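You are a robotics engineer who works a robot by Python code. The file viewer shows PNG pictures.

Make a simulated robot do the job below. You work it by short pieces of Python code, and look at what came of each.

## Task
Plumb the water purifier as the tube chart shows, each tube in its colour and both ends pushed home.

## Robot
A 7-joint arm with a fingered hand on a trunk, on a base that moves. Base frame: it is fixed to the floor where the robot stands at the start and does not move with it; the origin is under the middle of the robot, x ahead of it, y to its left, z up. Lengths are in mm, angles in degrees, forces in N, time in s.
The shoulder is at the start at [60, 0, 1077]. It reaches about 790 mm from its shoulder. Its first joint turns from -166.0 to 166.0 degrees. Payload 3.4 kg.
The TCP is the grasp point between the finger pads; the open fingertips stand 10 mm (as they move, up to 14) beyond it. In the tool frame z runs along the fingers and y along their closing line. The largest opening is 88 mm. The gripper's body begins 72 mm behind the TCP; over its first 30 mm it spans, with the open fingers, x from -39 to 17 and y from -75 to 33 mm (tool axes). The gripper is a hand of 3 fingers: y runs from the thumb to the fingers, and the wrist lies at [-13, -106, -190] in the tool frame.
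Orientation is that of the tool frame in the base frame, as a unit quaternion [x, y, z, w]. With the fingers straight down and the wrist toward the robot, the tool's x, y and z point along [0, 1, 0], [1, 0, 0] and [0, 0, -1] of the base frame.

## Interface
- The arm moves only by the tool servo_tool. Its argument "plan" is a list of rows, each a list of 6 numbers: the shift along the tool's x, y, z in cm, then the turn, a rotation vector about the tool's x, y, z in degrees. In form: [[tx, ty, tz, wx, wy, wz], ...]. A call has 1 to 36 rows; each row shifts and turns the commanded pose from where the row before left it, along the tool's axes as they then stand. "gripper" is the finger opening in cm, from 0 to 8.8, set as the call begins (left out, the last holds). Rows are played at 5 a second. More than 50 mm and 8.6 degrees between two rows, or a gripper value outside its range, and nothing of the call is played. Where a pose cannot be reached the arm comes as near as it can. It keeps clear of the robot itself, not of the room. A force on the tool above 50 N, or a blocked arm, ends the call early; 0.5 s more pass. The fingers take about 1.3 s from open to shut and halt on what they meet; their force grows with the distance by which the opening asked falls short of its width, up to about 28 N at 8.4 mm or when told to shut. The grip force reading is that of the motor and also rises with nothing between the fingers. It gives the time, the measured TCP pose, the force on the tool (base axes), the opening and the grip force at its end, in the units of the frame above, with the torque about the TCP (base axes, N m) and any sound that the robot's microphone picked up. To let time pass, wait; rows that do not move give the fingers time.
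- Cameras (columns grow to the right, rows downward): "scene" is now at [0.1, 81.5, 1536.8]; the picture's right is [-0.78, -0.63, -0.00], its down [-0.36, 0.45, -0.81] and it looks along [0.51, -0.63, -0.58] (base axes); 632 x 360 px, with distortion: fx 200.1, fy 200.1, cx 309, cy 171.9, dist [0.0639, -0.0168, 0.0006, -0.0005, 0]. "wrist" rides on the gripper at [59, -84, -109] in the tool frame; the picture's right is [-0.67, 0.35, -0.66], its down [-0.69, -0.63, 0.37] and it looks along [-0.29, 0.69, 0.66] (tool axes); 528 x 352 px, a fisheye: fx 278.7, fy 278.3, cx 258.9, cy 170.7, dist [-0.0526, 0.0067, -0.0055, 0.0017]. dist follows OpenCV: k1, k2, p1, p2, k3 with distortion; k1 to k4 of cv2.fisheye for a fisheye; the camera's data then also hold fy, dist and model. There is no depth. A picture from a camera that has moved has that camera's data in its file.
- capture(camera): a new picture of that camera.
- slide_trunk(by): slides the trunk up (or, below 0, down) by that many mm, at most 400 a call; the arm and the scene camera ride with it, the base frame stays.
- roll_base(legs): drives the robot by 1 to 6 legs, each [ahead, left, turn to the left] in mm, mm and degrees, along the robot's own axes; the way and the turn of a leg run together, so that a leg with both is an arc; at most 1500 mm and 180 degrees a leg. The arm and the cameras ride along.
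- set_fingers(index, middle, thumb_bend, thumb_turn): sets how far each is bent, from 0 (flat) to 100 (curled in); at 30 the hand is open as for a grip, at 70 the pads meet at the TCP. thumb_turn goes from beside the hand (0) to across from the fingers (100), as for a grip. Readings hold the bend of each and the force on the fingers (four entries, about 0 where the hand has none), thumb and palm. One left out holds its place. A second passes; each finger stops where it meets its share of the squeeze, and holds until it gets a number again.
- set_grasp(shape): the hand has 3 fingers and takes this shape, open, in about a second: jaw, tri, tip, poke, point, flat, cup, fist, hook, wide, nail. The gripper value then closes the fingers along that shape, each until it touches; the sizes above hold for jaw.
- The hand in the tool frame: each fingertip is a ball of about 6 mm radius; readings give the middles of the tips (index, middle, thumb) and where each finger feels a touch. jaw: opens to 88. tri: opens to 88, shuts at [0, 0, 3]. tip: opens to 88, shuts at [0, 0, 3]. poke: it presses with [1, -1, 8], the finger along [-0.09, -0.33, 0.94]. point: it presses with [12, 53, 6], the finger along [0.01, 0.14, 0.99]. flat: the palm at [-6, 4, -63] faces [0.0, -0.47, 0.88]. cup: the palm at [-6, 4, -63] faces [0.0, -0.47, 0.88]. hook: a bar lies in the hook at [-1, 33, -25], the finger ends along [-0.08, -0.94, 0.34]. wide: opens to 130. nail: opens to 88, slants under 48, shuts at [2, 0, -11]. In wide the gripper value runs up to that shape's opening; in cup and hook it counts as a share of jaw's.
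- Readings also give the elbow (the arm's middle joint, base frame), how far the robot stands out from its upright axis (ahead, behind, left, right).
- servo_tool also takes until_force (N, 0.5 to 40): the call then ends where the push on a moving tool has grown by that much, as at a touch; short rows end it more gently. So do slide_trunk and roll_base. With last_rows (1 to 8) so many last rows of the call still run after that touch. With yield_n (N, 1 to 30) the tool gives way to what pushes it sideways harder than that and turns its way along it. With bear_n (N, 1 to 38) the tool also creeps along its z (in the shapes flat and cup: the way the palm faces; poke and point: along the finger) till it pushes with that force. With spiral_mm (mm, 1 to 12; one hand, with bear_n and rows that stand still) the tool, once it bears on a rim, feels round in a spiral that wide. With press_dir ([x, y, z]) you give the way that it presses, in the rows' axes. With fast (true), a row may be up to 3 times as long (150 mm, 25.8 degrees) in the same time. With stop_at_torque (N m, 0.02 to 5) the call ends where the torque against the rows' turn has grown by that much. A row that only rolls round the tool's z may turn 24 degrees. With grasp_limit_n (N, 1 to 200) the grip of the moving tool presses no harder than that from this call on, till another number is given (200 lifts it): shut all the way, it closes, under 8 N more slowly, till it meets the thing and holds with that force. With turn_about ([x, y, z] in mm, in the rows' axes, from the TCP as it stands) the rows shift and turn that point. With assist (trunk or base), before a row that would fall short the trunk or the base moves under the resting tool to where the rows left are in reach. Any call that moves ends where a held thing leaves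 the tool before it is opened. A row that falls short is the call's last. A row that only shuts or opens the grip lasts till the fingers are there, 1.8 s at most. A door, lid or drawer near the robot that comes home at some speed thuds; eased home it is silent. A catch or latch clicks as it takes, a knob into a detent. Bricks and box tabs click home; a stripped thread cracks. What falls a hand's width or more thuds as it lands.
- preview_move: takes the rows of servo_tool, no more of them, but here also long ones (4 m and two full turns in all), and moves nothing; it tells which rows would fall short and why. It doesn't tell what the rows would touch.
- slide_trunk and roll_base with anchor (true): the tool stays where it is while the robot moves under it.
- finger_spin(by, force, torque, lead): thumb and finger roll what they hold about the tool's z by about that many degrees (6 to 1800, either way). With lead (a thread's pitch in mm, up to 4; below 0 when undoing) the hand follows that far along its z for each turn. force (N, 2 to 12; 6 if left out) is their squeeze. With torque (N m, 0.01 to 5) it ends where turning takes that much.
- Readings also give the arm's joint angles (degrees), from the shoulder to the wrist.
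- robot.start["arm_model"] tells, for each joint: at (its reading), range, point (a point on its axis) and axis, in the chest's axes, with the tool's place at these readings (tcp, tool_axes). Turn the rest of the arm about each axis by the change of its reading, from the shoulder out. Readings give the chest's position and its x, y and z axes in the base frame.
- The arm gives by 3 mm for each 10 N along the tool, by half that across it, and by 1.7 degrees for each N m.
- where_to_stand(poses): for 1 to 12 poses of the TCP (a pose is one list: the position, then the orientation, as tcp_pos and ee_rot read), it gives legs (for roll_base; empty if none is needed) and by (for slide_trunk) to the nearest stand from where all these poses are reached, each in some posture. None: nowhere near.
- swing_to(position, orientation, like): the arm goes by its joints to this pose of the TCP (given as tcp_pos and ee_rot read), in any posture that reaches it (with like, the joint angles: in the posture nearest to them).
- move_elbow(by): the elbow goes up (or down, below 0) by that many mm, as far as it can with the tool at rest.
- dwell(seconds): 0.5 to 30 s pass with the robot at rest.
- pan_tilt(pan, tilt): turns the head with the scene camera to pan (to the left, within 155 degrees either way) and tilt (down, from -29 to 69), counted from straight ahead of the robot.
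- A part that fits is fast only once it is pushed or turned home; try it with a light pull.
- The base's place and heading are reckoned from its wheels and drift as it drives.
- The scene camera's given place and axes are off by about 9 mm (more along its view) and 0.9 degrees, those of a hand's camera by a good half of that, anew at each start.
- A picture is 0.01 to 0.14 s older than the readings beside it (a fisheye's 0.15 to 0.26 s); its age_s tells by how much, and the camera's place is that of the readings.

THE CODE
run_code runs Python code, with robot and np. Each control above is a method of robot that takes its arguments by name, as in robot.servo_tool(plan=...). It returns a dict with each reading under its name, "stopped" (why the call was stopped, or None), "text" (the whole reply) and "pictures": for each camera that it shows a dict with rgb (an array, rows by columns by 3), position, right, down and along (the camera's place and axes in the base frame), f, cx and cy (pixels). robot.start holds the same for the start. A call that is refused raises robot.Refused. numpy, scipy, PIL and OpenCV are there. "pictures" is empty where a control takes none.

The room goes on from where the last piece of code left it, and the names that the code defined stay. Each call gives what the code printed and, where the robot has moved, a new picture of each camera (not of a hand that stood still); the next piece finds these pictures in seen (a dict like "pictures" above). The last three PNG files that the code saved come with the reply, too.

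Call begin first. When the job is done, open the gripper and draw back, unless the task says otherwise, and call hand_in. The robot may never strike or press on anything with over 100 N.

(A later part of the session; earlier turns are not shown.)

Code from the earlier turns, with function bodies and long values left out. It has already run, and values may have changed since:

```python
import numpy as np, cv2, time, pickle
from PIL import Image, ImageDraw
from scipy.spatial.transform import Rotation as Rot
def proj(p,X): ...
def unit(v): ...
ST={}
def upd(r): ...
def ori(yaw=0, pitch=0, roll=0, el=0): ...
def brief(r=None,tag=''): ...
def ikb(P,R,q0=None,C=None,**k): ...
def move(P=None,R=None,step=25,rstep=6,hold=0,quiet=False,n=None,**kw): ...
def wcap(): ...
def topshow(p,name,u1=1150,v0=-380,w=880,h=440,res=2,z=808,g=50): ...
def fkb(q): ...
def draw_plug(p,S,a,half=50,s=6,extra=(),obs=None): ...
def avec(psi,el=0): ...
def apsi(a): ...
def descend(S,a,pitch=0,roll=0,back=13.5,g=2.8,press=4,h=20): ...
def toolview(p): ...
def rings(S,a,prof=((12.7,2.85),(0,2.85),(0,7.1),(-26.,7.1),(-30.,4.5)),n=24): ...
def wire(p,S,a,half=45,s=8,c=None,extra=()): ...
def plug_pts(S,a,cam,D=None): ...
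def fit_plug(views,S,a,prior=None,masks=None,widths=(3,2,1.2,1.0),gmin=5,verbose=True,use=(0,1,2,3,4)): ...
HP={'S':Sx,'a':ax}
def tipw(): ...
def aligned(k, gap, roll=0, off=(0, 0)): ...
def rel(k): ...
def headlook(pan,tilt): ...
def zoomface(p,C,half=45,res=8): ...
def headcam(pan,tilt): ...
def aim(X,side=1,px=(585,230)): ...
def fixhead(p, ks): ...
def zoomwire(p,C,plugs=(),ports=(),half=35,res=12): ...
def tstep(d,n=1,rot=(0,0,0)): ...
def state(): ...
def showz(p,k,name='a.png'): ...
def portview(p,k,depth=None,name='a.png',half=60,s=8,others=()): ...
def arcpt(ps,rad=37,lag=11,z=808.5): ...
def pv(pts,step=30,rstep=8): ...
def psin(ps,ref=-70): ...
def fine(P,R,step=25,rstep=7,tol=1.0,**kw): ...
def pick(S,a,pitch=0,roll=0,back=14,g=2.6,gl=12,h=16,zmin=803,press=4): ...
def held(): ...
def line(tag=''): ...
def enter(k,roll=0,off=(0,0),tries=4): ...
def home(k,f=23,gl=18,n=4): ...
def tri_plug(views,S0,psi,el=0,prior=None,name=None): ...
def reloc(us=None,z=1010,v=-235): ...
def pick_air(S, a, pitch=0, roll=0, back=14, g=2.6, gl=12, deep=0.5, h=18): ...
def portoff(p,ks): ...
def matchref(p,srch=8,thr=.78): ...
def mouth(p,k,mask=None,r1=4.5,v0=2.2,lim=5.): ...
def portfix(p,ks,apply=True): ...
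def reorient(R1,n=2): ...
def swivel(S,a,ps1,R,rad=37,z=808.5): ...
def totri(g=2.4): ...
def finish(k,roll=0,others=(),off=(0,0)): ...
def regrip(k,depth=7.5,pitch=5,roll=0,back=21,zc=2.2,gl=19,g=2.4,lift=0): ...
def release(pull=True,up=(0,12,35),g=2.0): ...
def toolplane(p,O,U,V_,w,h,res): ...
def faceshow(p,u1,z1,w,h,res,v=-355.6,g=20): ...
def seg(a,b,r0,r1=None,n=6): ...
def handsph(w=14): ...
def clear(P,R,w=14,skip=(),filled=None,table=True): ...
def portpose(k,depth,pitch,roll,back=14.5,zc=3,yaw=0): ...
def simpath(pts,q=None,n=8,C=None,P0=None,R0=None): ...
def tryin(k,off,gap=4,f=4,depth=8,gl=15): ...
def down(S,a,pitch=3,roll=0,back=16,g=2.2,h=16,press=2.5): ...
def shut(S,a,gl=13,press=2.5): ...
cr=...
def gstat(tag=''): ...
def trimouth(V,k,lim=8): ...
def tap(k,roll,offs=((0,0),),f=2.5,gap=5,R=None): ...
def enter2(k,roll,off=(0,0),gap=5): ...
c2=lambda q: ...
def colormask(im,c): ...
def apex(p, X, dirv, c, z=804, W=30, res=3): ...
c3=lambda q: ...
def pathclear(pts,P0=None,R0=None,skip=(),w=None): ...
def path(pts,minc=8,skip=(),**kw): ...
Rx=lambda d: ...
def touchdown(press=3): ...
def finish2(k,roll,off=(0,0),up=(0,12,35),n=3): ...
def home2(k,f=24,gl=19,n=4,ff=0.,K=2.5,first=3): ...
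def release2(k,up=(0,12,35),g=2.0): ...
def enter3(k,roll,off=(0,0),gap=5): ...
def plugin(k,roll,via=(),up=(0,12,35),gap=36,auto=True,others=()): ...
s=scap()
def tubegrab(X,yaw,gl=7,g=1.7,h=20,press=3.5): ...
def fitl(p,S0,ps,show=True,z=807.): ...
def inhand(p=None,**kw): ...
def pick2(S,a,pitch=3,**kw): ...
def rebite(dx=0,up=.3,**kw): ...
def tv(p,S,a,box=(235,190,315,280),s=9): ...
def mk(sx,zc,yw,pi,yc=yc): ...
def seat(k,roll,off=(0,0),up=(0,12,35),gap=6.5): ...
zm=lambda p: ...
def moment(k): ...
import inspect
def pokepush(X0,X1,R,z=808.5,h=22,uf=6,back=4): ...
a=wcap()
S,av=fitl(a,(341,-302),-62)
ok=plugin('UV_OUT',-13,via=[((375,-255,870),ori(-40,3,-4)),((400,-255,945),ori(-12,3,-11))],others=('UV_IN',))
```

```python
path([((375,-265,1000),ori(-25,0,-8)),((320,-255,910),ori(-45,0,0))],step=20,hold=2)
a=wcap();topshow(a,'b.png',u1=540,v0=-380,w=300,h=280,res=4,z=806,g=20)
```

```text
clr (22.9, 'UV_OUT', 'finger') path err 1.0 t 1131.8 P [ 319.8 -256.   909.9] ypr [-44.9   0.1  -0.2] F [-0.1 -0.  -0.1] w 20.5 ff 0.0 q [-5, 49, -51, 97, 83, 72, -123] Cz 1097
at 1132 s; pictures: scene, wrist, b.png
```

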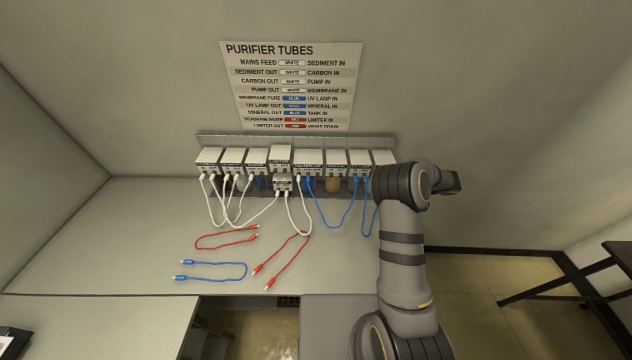

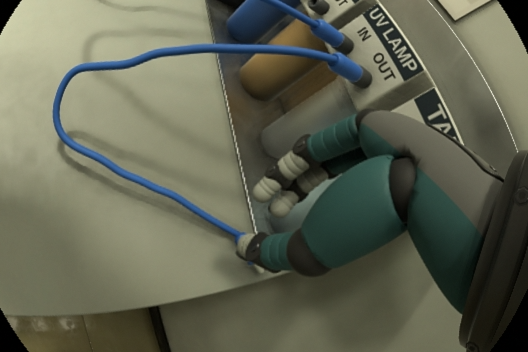

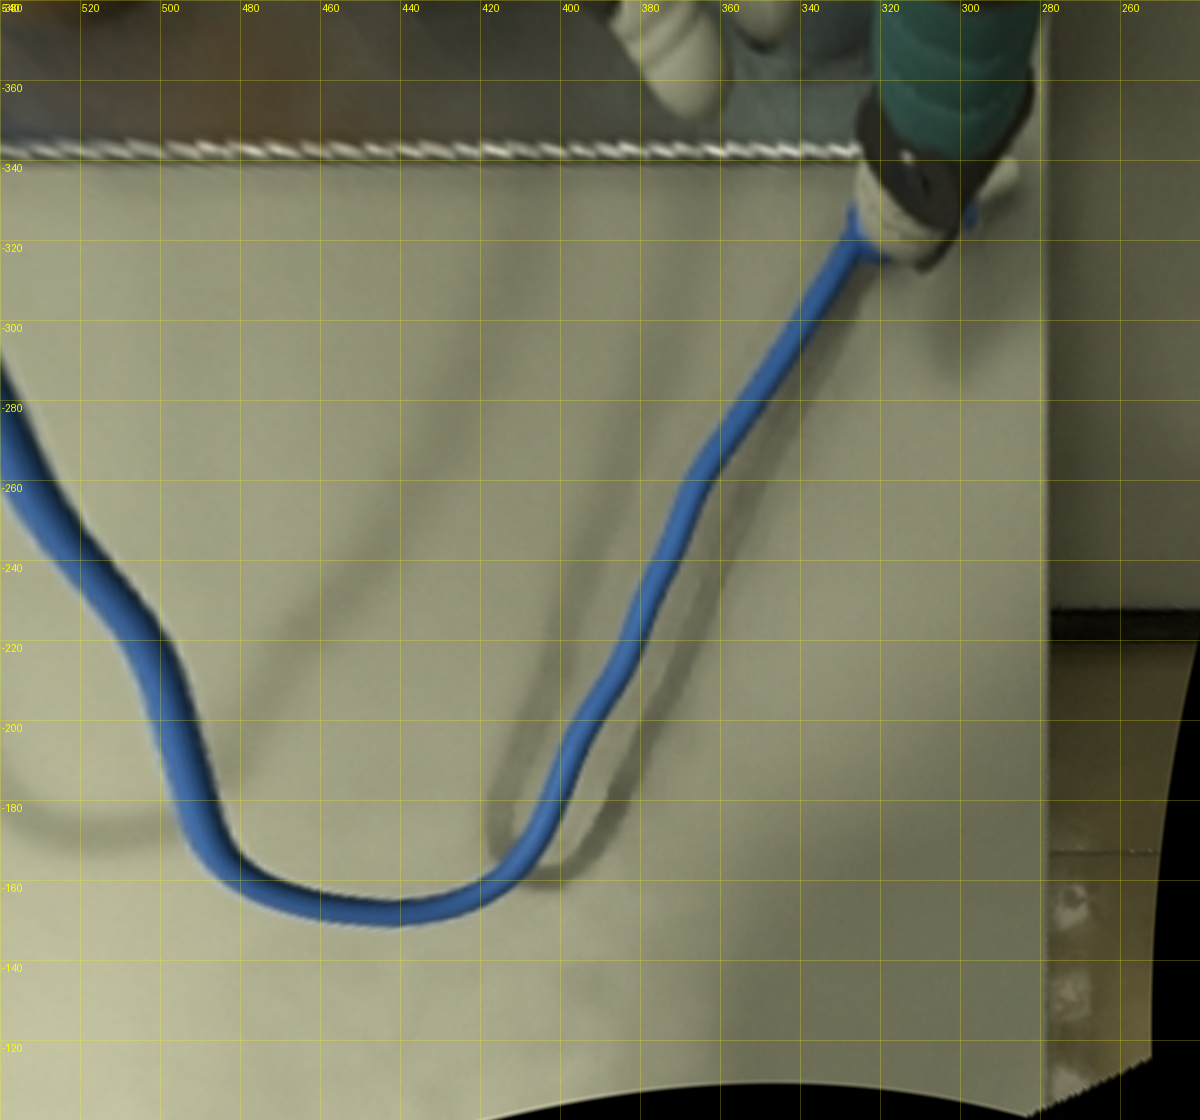

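```python
path([((270,-290,875),ori(-50,0,0))],step=20,hold=2)
a=wcap();topshow(a,'b.png',u1=440,v0=-380,w=200,h=220,res=5,z=806,g=20)
S,av=fitl(a,(298,-333),-65)
```

```text
clr (34.5, 'head296', 'finger') path err 1.8 t 1133.1 P [ 268.7 -291.2  875.6] ypr [-50.   -0.1   0.2] F [-0.2 -0.6  0.4] w 20.5 ff 0.0 q [5, 60, -47, 82, 86, 72, -117] Cz 1097  
fit S [ 298.87 -334.43  806.98] a [-0.902, -0.432, 0.0] psi,el [-64.4   0. ] n [[19, 0, 2, 0, 0]] rms 0.72
at 1133 s; pictures: scene, wrist, b.png, f.png
```

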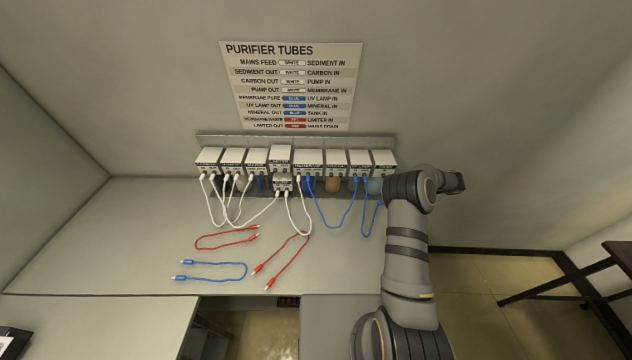

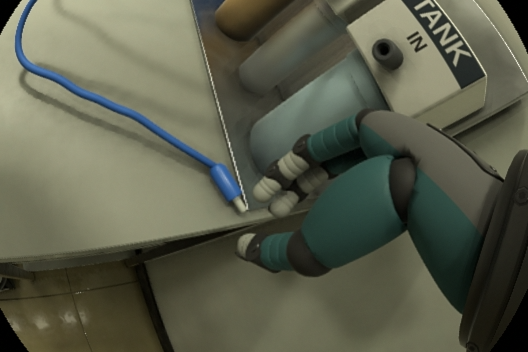

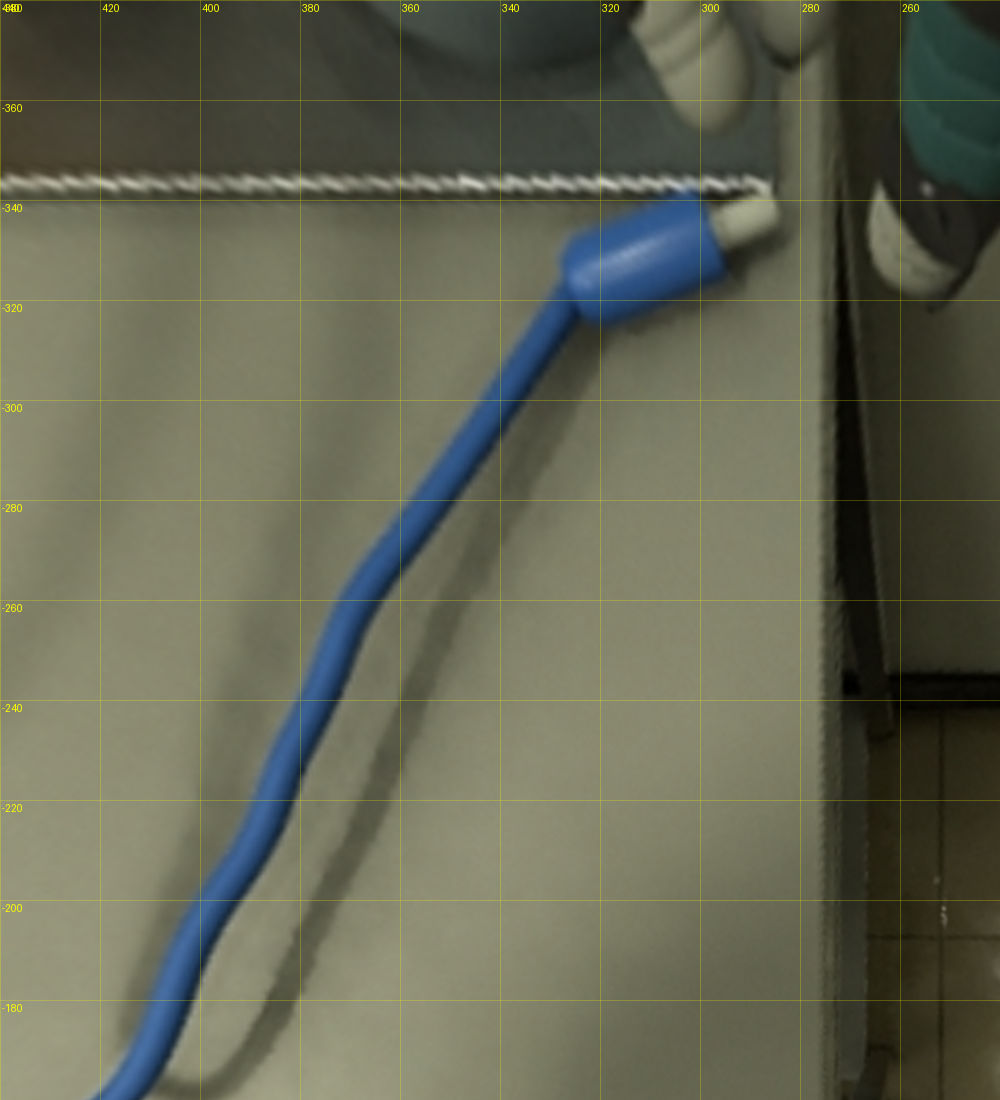

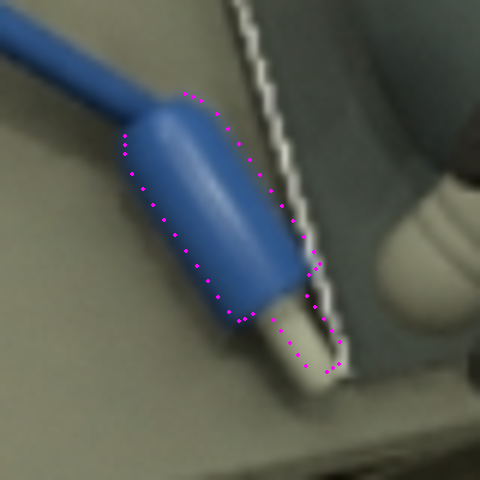

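```python
path([((272,-322,850),ori(-66,0,-7))],step=15,hold=2)
a=wcap();topshow(a,'b.png',u1=380,v0=-370,w=120,h=110,res=7,z=807,g=10)
S,av=fitl(a,(297.5,-332.5),-69)
for roll in (0,-7,-10):
    R=ori(apsi(av)[0],3,roll);G=S-av*17+[0,0,4];print(roll,clear(G,R,w=21,table=False))
```

```text
clr (26.8, 'head296', 'palm') path err 2.0 t 1134.5 P [ 271.9 -321.   848.2] ypr [-65.9   0.2  -7.2] F [-0.5  0.5  0.4] w 20.5 ff 0.1 q [5, 61, -42, 86, 101, 61, -116] Cz 1096  
fit S [ 298.85 -335.    806.97] a [-0.938, -0.347, 0.003] psi,el [-69.7   0.2] n [[20, 10, 6, 3, 0]] rms 0.88
0 [(-1.7, 'can339', 'finger'), (39.6, 'head296', 'wrist'), (43.0, 'TANK', 'wrist')]
-7 [(1.8, 'can339', 'finger'), (51.2, 'head296', 'palm'), (56.3, 'TANK', 'wrist')]
-10 [(3.4, 'can339', 'finger'), (52.7, 'head296', 'palm'), (61.5, 'TANK', 'palm')]
at 1134 s; pictures: scene, wrist, b.png, f.png
```

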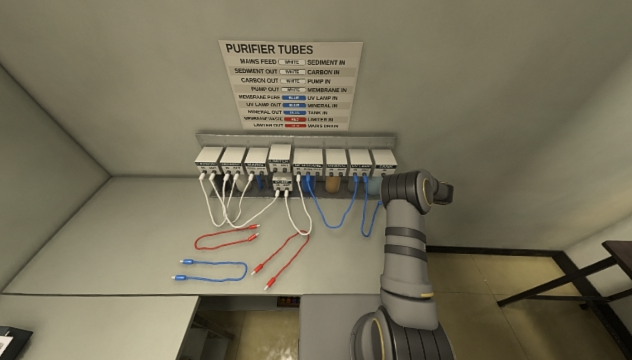

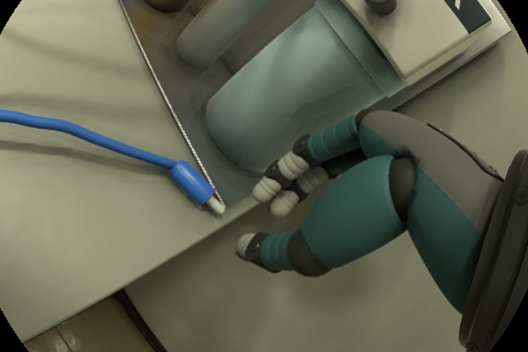

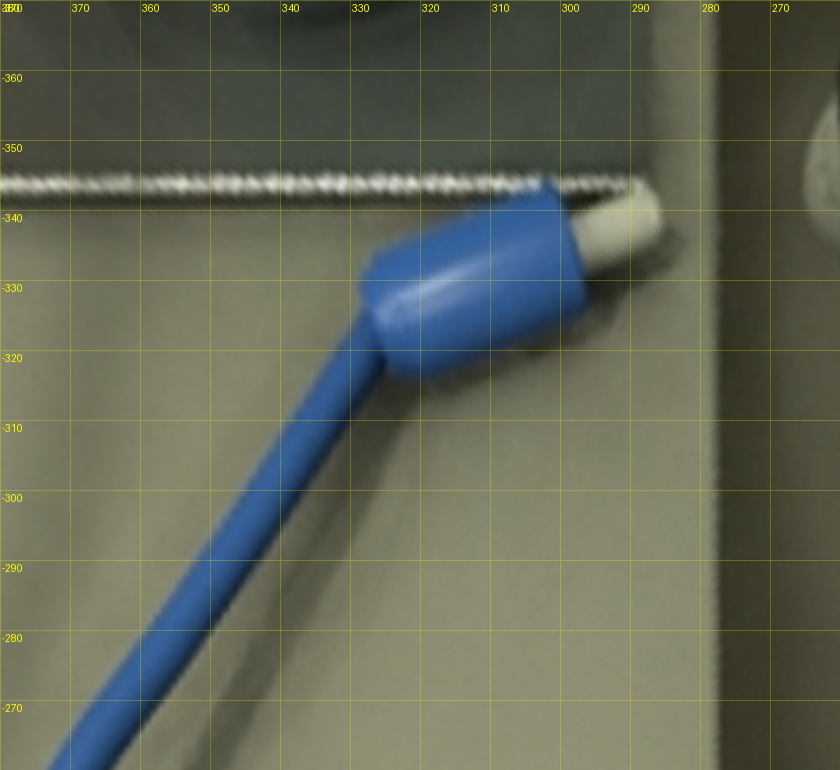

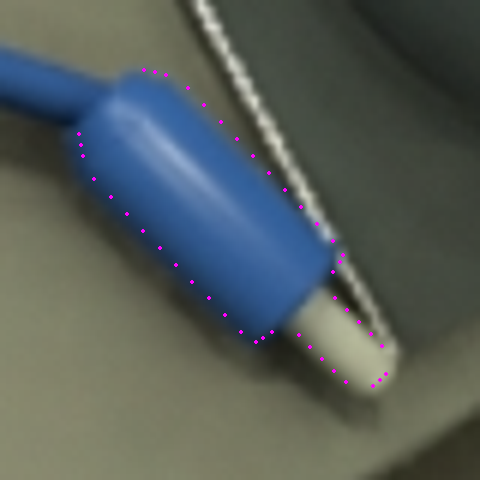

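```python
im=Image.fromarray(np.clip((a['rgb']/255.)**.7*255,0,255).astype(np.uint8)).resize((1584,1056),Image.BICUBIC);d=ImageDraw.Draw(im)
t=np.linspace(0,2*np.pi,72)
for z in (804,815,840,880,930):
    Q=np.c_[339+37*np.cos(t),-403+37*np.sin(t),z+0*t]
    for u in (proj(a,Q)+.5)*3:d.ellipse([u[0]-1.5,u[1]-1.5,u[0]+1.5,u[1]+1.5],fill=(255,0,255))
im.save('a.png')
for roll in (-7,-9):
  for back in (14,16,18):
    R=ori(apsi(av)[0],4,roll);G=S-av*back+[0,0,4]-R[:,1]*[1,1,0]*1.2;print(roll,back,clear(G,R,w=21,table=False)[0])
print(ST['r']['fingertips'])
```

```text
-7 14 (3.2, 'can339', 'finger')
-7 16 (3.0, 'can339', 'finger')
-7 18 (2.9, 'can339', 'finger')
-9 14 (4.3, 'can339', 'finger')
-9 16 (4.1, 'can339', 'finger')
-9 18 (4.0, 'can339', 'finger')
[[6.6, 16.1, 3.4], [-7.2, 16.4, 2.9], [0.0, -16.8, 2.9]]
at 1134 s; pictures: a.png
```

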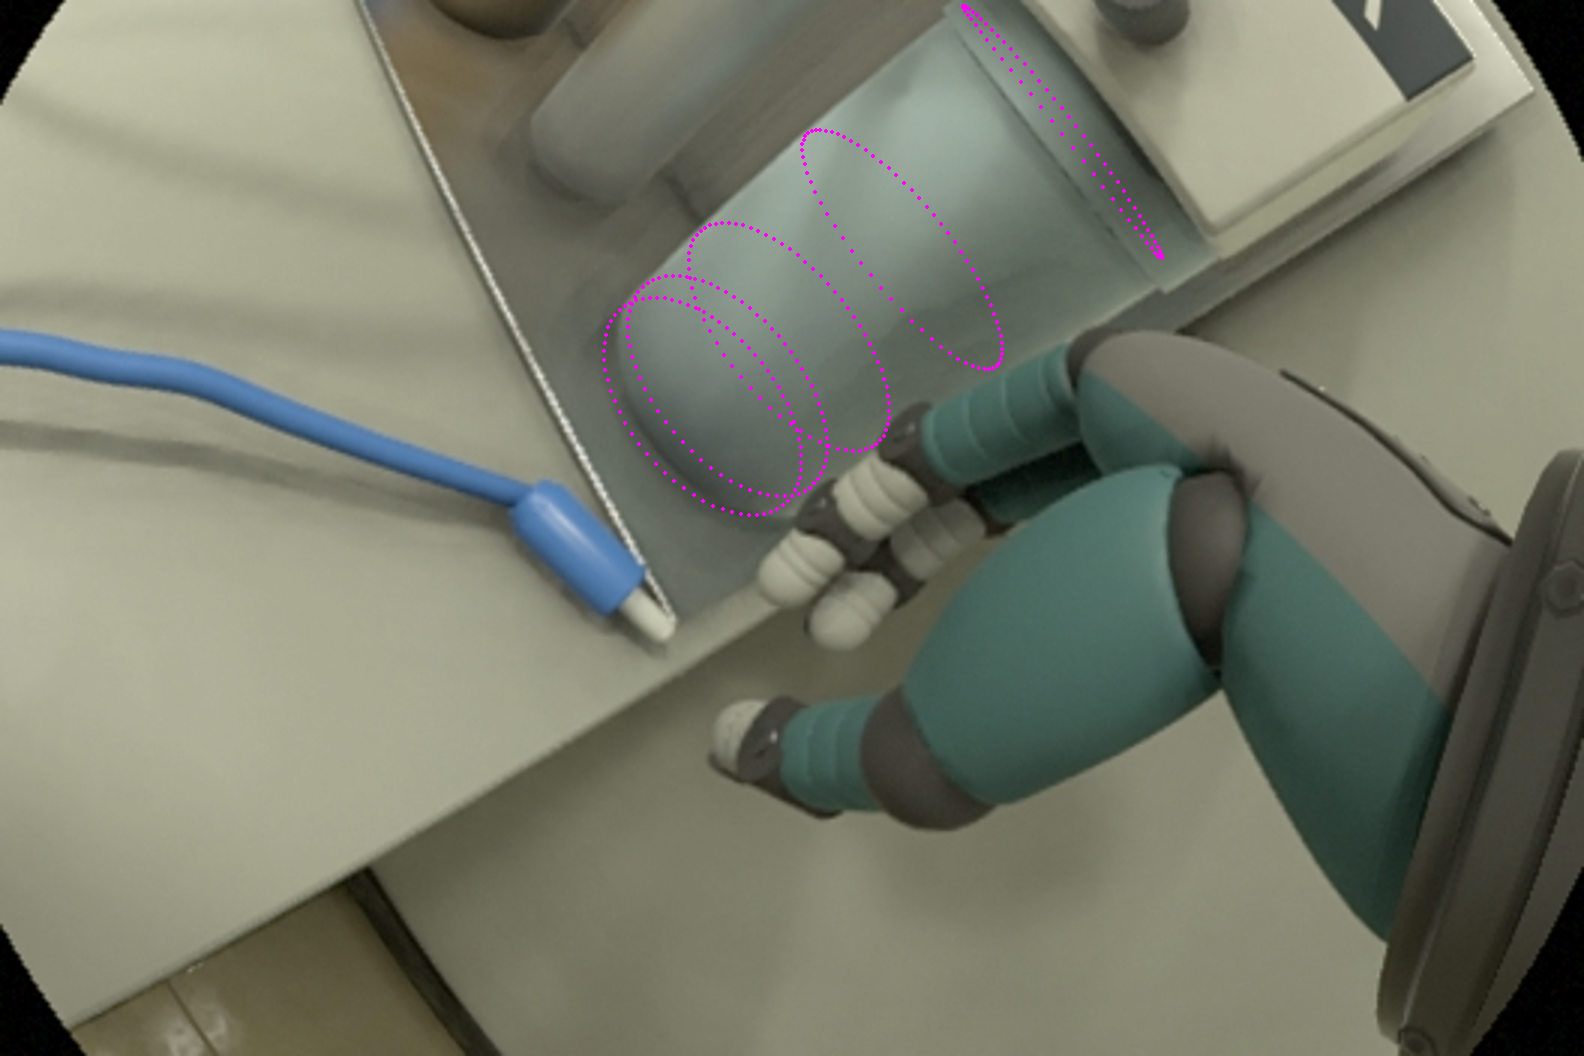

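```python
S=np.array([298.5,-334.6,807.]);av=avec(-69.7)
R=ori(-69.7,3,-7);G=S-av*17.5-R@np.array([0,.8,4.3])
print(G,clear(G,R,w=21,table=False)[0])
path([(G+[-4,12,22],R)],step=15,hold=1,minc=5)
path([(G+[0,0,13],R)],step=4,hold=1,minc=1,until_force=2.5)
if not ST['r']['stopped']:
    path([(G+[0,0,-4],R)],step=3,minc=1,until_force=2.5)
    gstat();print(ST['r'].get('touch'))
    a=wcap();Image.fromarray(draw_plug(a,S,av,half=60,s=6)).save('f.png');print('plug in tool',((S-ST['P'])@ST['R']).round(1))
```

```text
[ 314.67 -327.22  811.16] (3.6, 'can339', 'finger')
clr (16.4, 'can339', 'finger') path err 1.7 t 1135.8 P [ 312.1 -314.8  833.9] ypr [-69.7   2.9  -6.9] F [-0.5  0.5 -0.2] w 20.5 ff 0.1 q [-4, 58, -41, 98, 110, 53, -123] Cz 1100  
clr (3.8, 'can339', 'finger') path err 5.9 t 1137.2 P [ 313.8 -322.9  828. ] ypr [-69.7   2.9  -7. ] F [-0.1  1.5 -0.6] w 20.0 ff 0.1 q [-3, 60, -40, 95, 111, 52, -123] Cz 1100 stopped in row 4: the force on the tool changed by as much as was asked; the commanded pose now lies on the row's line, as far along as the tool got ["stopped in row 4: the force on the tool changed by as much as was asked; the commanded pose now lies on the row's line, as far along as the tool got"]
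at 1137 s; pictures: scene, wrist
```

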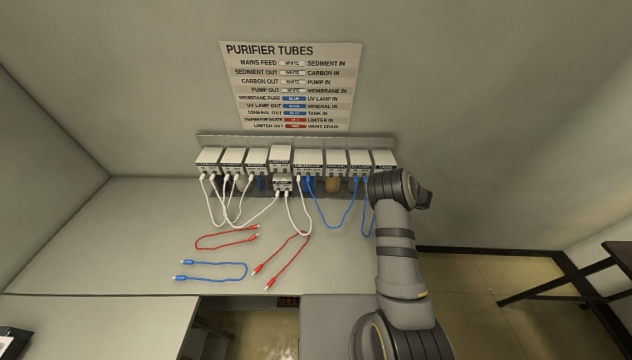

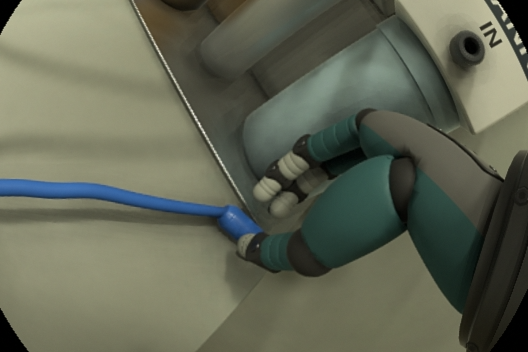

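```python
print(ST['r'].get('touch'),ST['r']['finger forces'],ST['r']['fingertips'],ST['T'])
for t in ST['r'].get('touch') or []:
    if t:print(ST['P']+ST['R']@np.array(t))
move(ST['P']+[-2,8,3],step=8)
```

```text
[None, [-7.9, 45.6, -26.1], None] [0.0, 0.7, 0.0, 0.0, 0.0, 0.0] [[6.6, 16.1, 3.4], [-7.2, 15.5, 3.6], [0.0, -16.8, 2.9]] [ 0.03 -0.01 -0.03]
[ 322.22 -364.59  859.83]
err 1.4 0.0 t 1138.1 P [ 312.5 -315.6  830. ] ypr [-69.7   2.9  -7. ] F [ 0.2 -0.5 -0.9] w 21.0 ff 0.1 q [-3, 58, -40, 97, 111, 53, -124] Cz 1100
at 1138 s; pictures: scene, wrist
```

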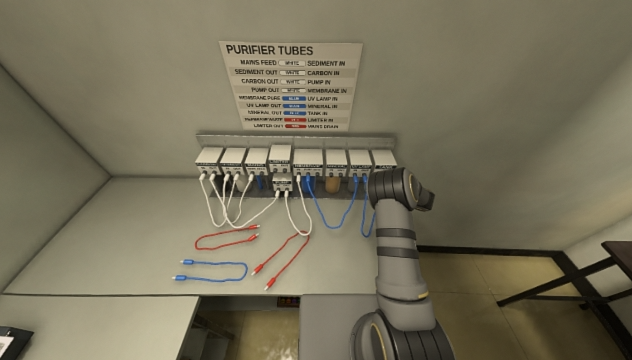

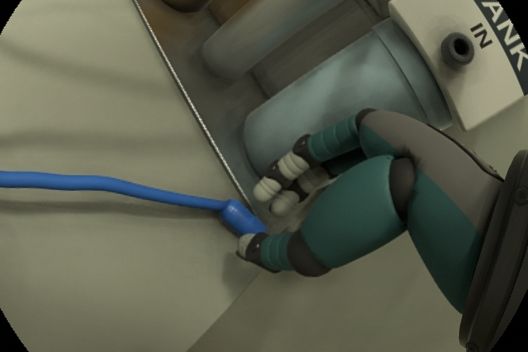

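```python
src=inspect.getsource(handsph).replace("(x*1.1,31+o,-26)","(x*1.1,34.5+o,-26)").replace("(x,21+o,-9)","(x,22+o,-9)");exec(src)
src=inspect.getsource(clear).replace("(339,37)","(339,41)");exec(src)
b=wcap()
def legz(views,X0,dirv,c,ds,zs=np.arange(802,850,1.),W=22):
    d=unit(np.array([dirv[0],dirv[1],0.]));n=np.array([d[1],-d[0],0]);out=[]
    for s_ in ds:
        best=None
        for z in zs:
            t=np.arange(-W,W,.25);Q=np.array([X0[0],X0[1],z])+d*s_+t[:,None]*n;cs=[]
            for p in views:
                uv=proj(p,Q).astype(np.float32);px=cv2.remap(p['rgb'],uv[None,:,0],uv[None,:,1],cv2.INTER_LINEAR);m=colormask(px,c)[0]
                cs.append(t[m].mean() if m.sum()>4 else np.nan)
            e=np.ptp(cs)
            if np.isfinite(e) and (best is None or e<best[0]):best=(e,np.array([X0[0],X0[1],z])+d*s_+np.mean(cs)*n)
        if best:print(s_,best[1].round(1),'e %.2f'%best[0]);out.append(best[1])
    return out
L=legz([a,b],(326.6,-324.2),(.55,.83),'b',(10,20,30,40,50,60,80))
```

```text
10 [ 321.2 -308.6  820. ] e 0.00
20 [ 332.3 -304.   814. ] e 0.12
30 [ 337.1 -295.2  815. ] e 0.12
40 [ 341.5 -286.1  817. ] e 0.00
50 [ 346.6 -277.4  818. ] e 0.12
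60 [ 351.2 -268.5  820. ] e 0.00
80 [ 362.2 -251.8  820. ] e 0.12
at 1138 s; pictures: none, as the robot has not moved
```

```python
R=ori(-30,0,0);X=np.array([339.5,-290.5,813.5]);G=X-R@np.array([0,-1.8,0])
path([((320,-295,845),ori(-55,0,-3)),(G+[0,0,22],R)],step=15,hold=1,gripper=1.9)
path([(G,R)],step=4,hold=1,until_force=3)
r=upd(robot.servo_tool(plan=[[0]*6]*3,gripper=0,grasp_limit_n=6));gstat();wcap();Image.fromarray(cr(ST['w'])).save('h.png')
path([(G+[30,60,0],R)],step=8,hold=2);gstat()
```

```text
clr (11.1, 'can339', 'finger') path err 2.0 t 1140.5 P [ 340.4 -290.8  837.3] ypr [-30.3   0.2   0.1] F [-0.9 -0.   0. ] w 19.3 ff 0.0 q [0, 65, -43, 80, 84, 75, -130] Cz 1100  
clr (39.0, 'can339', 'finger') path err 2.8 t 1142.1 P [ 342.3 -290.8  811.1] ypr [-29.8   0.2  -0.1] F [0.1 0.1 0.5] w 19.3 ff 0.0 q [2, 68, -41, 78, 85, 73, -131] Cz 1100  
 w 0.0 tips [[8.1, 4.9, 3.7], [-6.9, 4.0, 5.1], [0.3, -11.6, 2.4]] dz [] ff [0.1, 0.0] 0.0
clr (50.8, 'can339', 'finger') path err 3.1 t 1146.7 P [ 371.6 -231.8  816.5] ypr [-30.2  -0.3  -0.1] F [ 0.2 -0.5  0. ] w 0.0 ff 5.8 q [-5, 58, -42, 100, 87, 70, -141] Cz 1098  
 w 0.0 tips [[7.7, 3.2, 3.6], [-6.9, 4.0, 5.1], [0.3, -11.6, 2.4]] dz [] ff [0.0, 0.1] 0.0
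at 1147 s; pictures: scene, wrist, h.png
```

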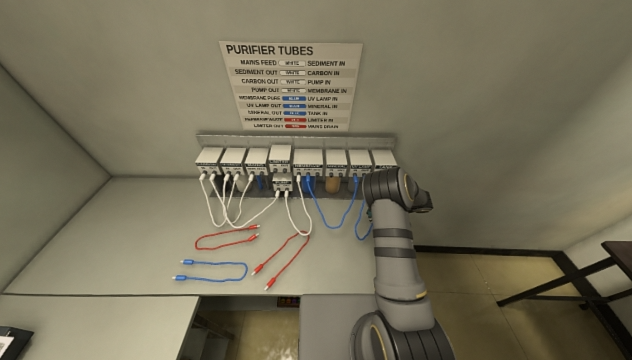

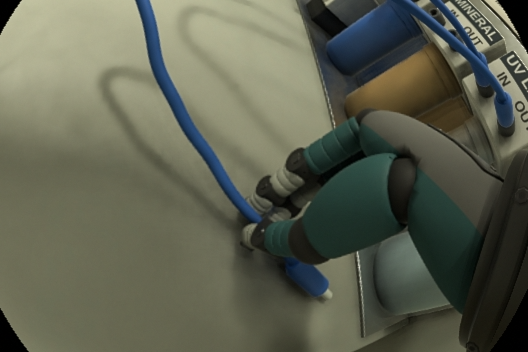

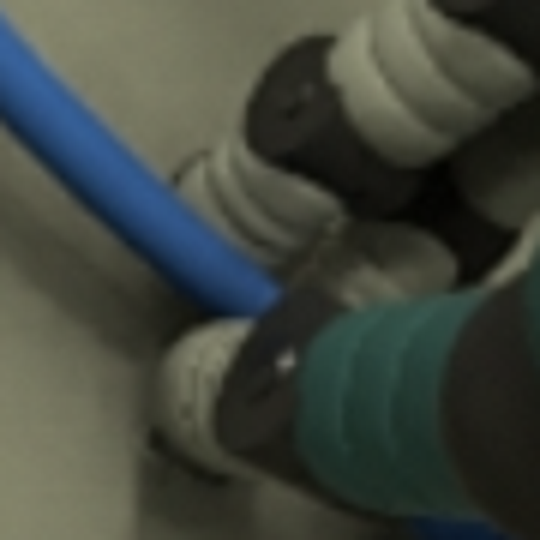

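```python
path([(G+[30,80,-1],R)],step=8,hold=2)
r=upd(robot.servo_tool(plan=[[0]*6]*3,gripper=2.1))
a=wcap();topshow(a,'a.png',u1=460,v0=-360,w=200,h=220,res=4,z=806,g=20)
path([(G+[22,80,30],R),((315,-275,855),ori(-40,0,0))],step=12,hold=2)
a=wcap();topshow(a,'b.png',u1=460,v0=-360,w=200,h=220,res=4,z=806,g=20)
```

```text
clr (np.float64(64.5), 'table', 'body') path err 1.7 t 1147.7 P [ 369.6 -212.3  812.6] ypr [-29.8   0.3  -0. ] F [ 0.3 -1.2 -0.6] w 0.0 ff 6.5 q [-5, 57, -42, 105, 87, 70, -146] Cz 1098  
clr (43.1, 'TANK', 'palm') path err 1.9 t 1152.3 P [ 315.3 -273.5  853.9] ypr [-40.   -0.2   0.3] F [1.6 0.5 1. ] w 21.9 ff 0.0 q [1, 60, -44, 88, 85, 72, -127] Cz 1099
at 1152 s; pictures: scene, wrist, a.png, b.png
```

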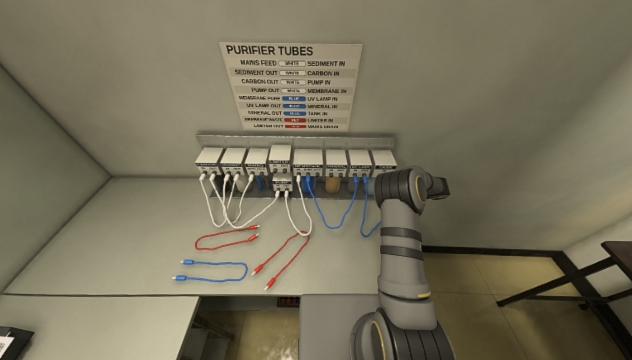

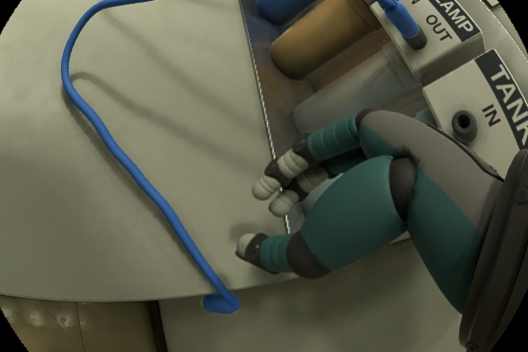

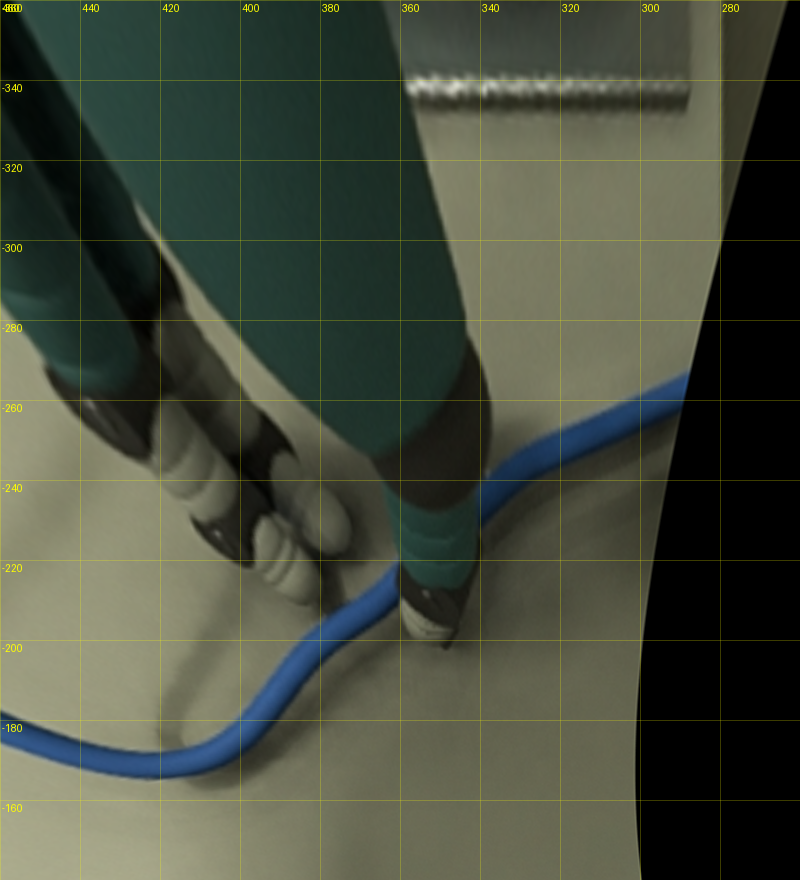

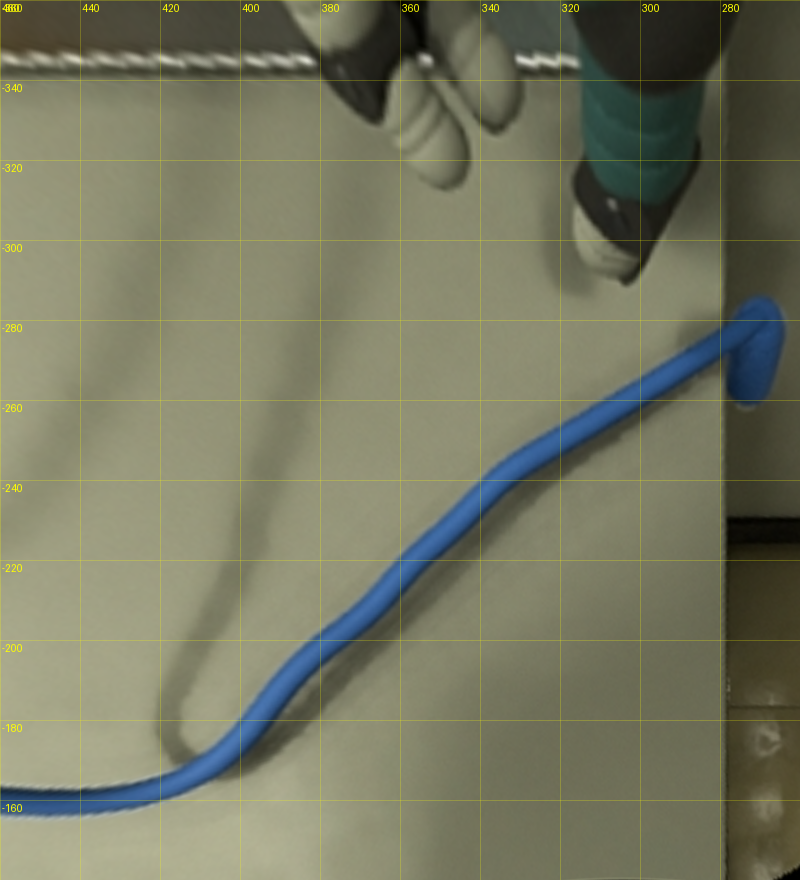

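```python
print(ori(-90,-87,0).round(2))
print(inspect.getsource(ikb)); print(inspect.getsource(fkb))
print([ (j['range']) for j in robot.start['arm_model']['joints']] if 'joints' in robot.start['arm_model'] else robot.start['arm_model'])
path([((290,-250,930),ori(-60,-10,0))],step=20,hold=1)
s=headlook(-35,52);Image.fromarray(s['rgb']).resize((1264,720),Image.BICUBIC).save('a.png')
```

```text
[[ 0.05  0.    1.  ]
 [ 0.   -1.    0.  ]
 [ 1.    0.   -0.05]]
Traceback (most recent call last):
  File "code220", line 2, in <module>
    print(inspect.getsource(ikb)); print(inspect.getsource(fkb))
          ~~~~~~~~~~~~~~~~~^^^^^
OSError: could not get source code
at 1152 s; pictures: none, as the robot has not moved
```

```python
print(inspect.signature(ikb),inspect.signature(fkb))
am=robot.start['arm_model'];print({k:(v if k!='joints' else [j['range'] for j in v]) for k,v in am.items()} if isinstance(am,dict) else am)
path([((290,-250,930),ori(-60,-10,0))],step=20,hold=1)
print(ST['C'],ST['CR'].round(2))
s=headlook(-35,52);Image.fromarray(s['rgb']).resize((1264,720),Image.BICUBIC).save('a.png')
```

```text
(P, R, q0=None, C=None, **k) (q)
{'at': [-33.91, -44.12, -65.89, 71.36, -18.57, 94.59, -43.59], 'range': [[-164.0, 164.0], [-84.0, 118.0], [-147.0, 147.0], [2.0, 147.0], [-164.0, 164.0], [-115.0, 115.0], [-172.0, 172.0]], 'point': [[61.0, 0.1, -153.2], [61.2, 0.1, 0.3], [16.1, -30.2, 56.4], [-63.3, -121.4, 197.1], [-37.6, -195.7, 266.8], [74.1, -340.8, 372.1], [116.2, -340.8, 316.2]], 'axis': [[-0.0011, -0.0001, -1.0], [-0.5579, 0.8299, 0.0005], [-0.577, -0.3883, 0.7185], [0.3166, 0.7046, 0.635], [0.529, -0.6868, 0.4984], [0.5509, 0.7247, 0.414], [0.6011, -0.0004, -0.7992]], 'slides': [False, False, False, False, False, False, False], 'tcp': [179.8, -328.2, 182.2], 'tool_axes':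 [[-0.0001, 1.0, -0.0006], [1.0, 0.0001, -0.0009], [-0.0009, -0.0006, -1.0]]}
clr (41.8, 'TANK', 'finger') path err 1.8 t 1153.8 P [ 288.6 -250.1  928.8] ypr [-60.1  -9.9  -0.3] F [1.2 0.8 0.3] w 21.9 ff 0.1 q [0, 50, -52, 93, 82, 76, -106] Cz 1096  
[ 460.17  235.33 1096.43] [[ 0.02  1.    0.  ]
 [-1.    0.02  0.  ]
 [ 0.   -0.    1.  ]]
at 1155 s; pictures: scene, wrist, a.png
```

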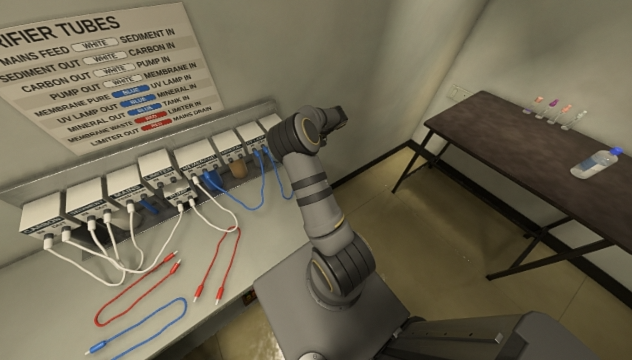

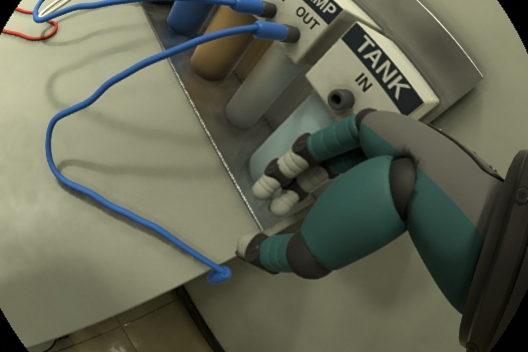

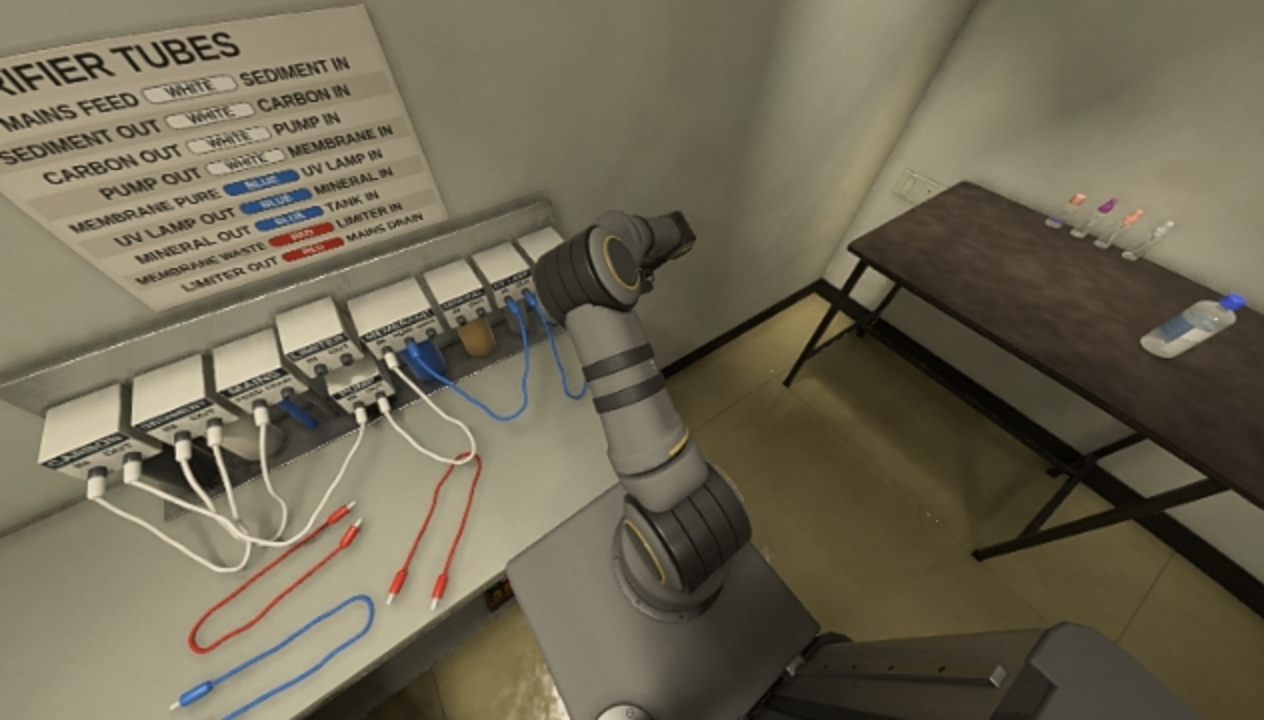

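```python
pts=[((230,-270,900),ori(-80,-40,0)),((225,-283,800),ori(-90,-87,0)),((268,-283,786),ori(-90,-87,0)),((262,-283,880),ori(-90,-87,0)),((320,-260,900),ori(-70,-10,0))]
for cu in (380,330,280):
    C=ST['C'].copy();C[0]=cu;print('C',cu)
    P0=ST['P']+[cu-ST['C'][0],0,0]
    simpath(pts,C=C,P0=P0)
```

```text
C 380
[ 230. -270.  900.] q [ 13  61 -41  83  91  85 -79] maxstep 4 err 0.2 elbow [ 393.  -57. 1201.] wrist [ 162. -189. 1037.]
[ 225. -283.  800.] q [ 43 114 -20  14 105  97 -40] maxstep 23 err 1.5 elbow [304.  14. 961.] wrist [ 116. -176.  798.]
[ 268. -283.  786.] q [ 35 103 -17  40 105  97 -54] maxstep 15 err 1.6 elbow [ 318.  -26. 1004.] wrist [ 158. -177.  783.]
[ 262. -283.  880.] q [ 31  81 -19  66 103 101 -56] maxstep 5 err 0.2 elbow [ 324.  -49. 1105.] wrist [ 152. -177.  877.]
[ 320. -260.  900.] q [ -16   39  -45  112   89   53 -101] maxstep 9 err 0.0 elbow [ 492.   -7. 1284.] wrist [ 321. -176. 1085.]
C 330
[ 230. -270.  900.] q [  5  56 -41  93  93  81 -81] maxstep 3 err 0.0 elbow [ 425.  -54. 1222.] wrist [ 212. -189. 1037.]
[ 225. -283.  800.] q [ 32  98 -18  49 107  98 -56] maxstep 9 err 0.1 elbow [ 324.  -39. 1028.] wrist [ 165. -177.  797.]
[ 268. -283.  786.] q [ 27  96 -16  57 108  96 -62] maxstep 1 err 0.1 elbow [ 343.  -52. 1036.] wrist [ 208. -177.  783.]
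[ 262. -283.  880.] q [ 24  76 -19  78 106  99 -62] maxstep 3 err 0.2 elbow [ 352.  -63. 1126.] wrist [ 202. -177.  877.]
[ 320. -260.  900.] q [ -24   36  -44  116   92   47 -100] maxstep 10 err 0.0 elbow [ 512.    8. 1294.] wrist [ 371. -176. 1085.]
C 280
[ 230. -270.  900.] q [ -2  51 -40 101  95  76 -82] maxstep 3 err 0.0 elbow [ 454.  -47. 1239.] wrist [ 262. -189. 1037.]
[ 225. -283.  800.] q [ 25  92 -17  63 109  97 -64] maxstep 7 err 0.0 elbow [ 350.  -60. 1053.] wrist [ 215. -177.  797.]
[ 268. -283.  786.] q [ 21  92 -14  68 111  94 -68] maxstep 1 err 0.0 elbow [ 369.  -68. 1054.] wrist [ 258. -177.  783.]
[ 262. -283.  880.] q [ 18  73 -17  86 109  97 -67] maxstep 3 err 0.2 elbow [ 378.  -71. 1143.] wrist [ 252. -177.  877.]
[ 320. -260.  900.] q [-29  33 -41 119  94  40 -97] maxstep 10 err 0.0 elbow [ 525.   23. 1302.] wrist [ 421. -176. 1085.]
at 1155 s; pictures: none, as the robot has not moved
```

```python
path([((400,-225,1040),ori(-50,0,-15))],step=25,hold=1)
r=upd(robot.roll_base(legs=[[0,-130,0]]));brief(r)
print(ST['C'])
L=reloc([((340,-235,1030),(-45,0,-20)),((450,-235,1030),(-45,0,-20))])
portfix(L[1],['MIN_IN','MIN_OUT'],apply=False);portfix(L[0],['TANK'],apply=False)
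```

```text
clr (49.2, 'TANK', 'finger') path err 3.5 t 1157.1 P [ 398.5 -227.7 1041.7] ypr [-50.2  -0.2 -14.6] F [ 0.3 -0.1  0.4] w 21.9 ff 0.0 q [-26, 15, -62, 118, 76, 65, -114] Cz 1098  
 t 1158.6 P [ 269.9 -227.1 1041.2] ypr [-50.2  -0.5 -14.7] F [ 0.1  0.7 -0.2] w 21.9 ff 0.0 q [-27, 15, -62, 118, 76, 65, -114] Cz 1099  
[ 330.56  233.37 1098.93]
locate [79, 108] z [ 2.07  0.58 -0.09 -0.13] sd [0.64 0.42 0.18 0.08] at tcp [ 1.02  0.57 -0.09] med 0.15
C [ 332.83  233.99 1098.24]
portfix [('MIN_IN', 0.68, [-2.5, 2.0])] -> [-0.9 -2.3  0.2]
no mouth
at 1161 s; pictures: scene, wrist
```

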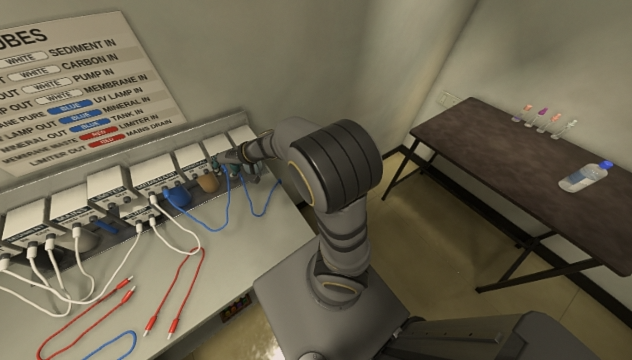

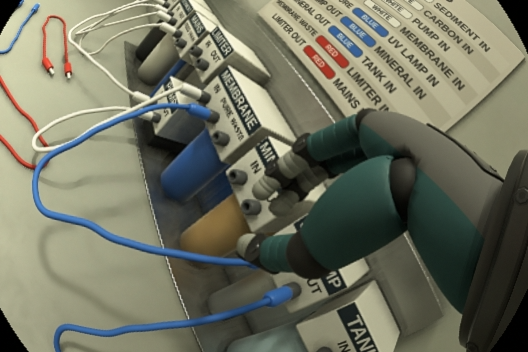

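```python
def pathclear(pts,P0=None,R0=None,skip=(),w=None):
    P0=ST['P'] if P0 is None else P0;R0=ST['R'] if R0 is None else R0;worst=(99,);w=max(ST['r']['gripper_width'],10) if w is None else w
    for P1,R1 in pts:
        P1=np.array(P1,float);R1=R0 if R1 is None else R1;rv=Rot.from_matrix(R0.T@R1).as_rotvec();n=int(max(np.linalg.norm(P1-P0)/12,np.degrees(np.linalg.norm(rv))/4))+1
        for s_ in np.linspace(0,1,n+1)[1:]:
            P=P0+(P1-P0)*s_;R=R0@Rot.from_rotvec(rv*s_).as_matrix();c=clear(P,R,w=w,skip=skip,table=False)[0]
            Ss,T=handsph(w);X_=Ss[:,:3]@R.T+P;m=np.isin(T,['palm','wrist','j6','cam'])
            dd=np.c_[280-X_[m,0],X_[m,2]-800];t=(np.where(dd.max(1)>0,np.linalg.norm(np.maximum(dd,0),axis=1),dd.max(1))-Ss[m,3]).min()
            c=min(c,(round(t,1),'table','body'),(round((X_[:,1]-Ss[:,3]).min()+440,1),'wall',''))
            if c[0]<worst[0]:worst=c+(P.round().tolist(),)
        P0,R0=P1,R1
    return worst
RV=ori(-90,-87,0)
pts=[((300,-240,1010),ori(-60,-10,-8)),((220,-265,900),ori(-80,-45,0)),((215,-290,800),RV)]
if pv(pts):path(pts,step=20,hold=2)
a=wcap();Image.fromarray(a['rgb']).resize((1056,704),Image.BICUBIC).save('a.png')
```

```text
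every row is in reach
clr (64.1, 'head296', 'finger') path err 1.2 t 1166.6 P [ 213.9 -290.2  800.5] ypr [-90.  -86.9   0. ] F [ 0.4 -0.2 -0.6] w 21.9 ff 0.0 q [34, 102, -18, 41, 106, 97, -52] Cz 1098
at 1167 s; pictures: scene, wrist, a.png
```

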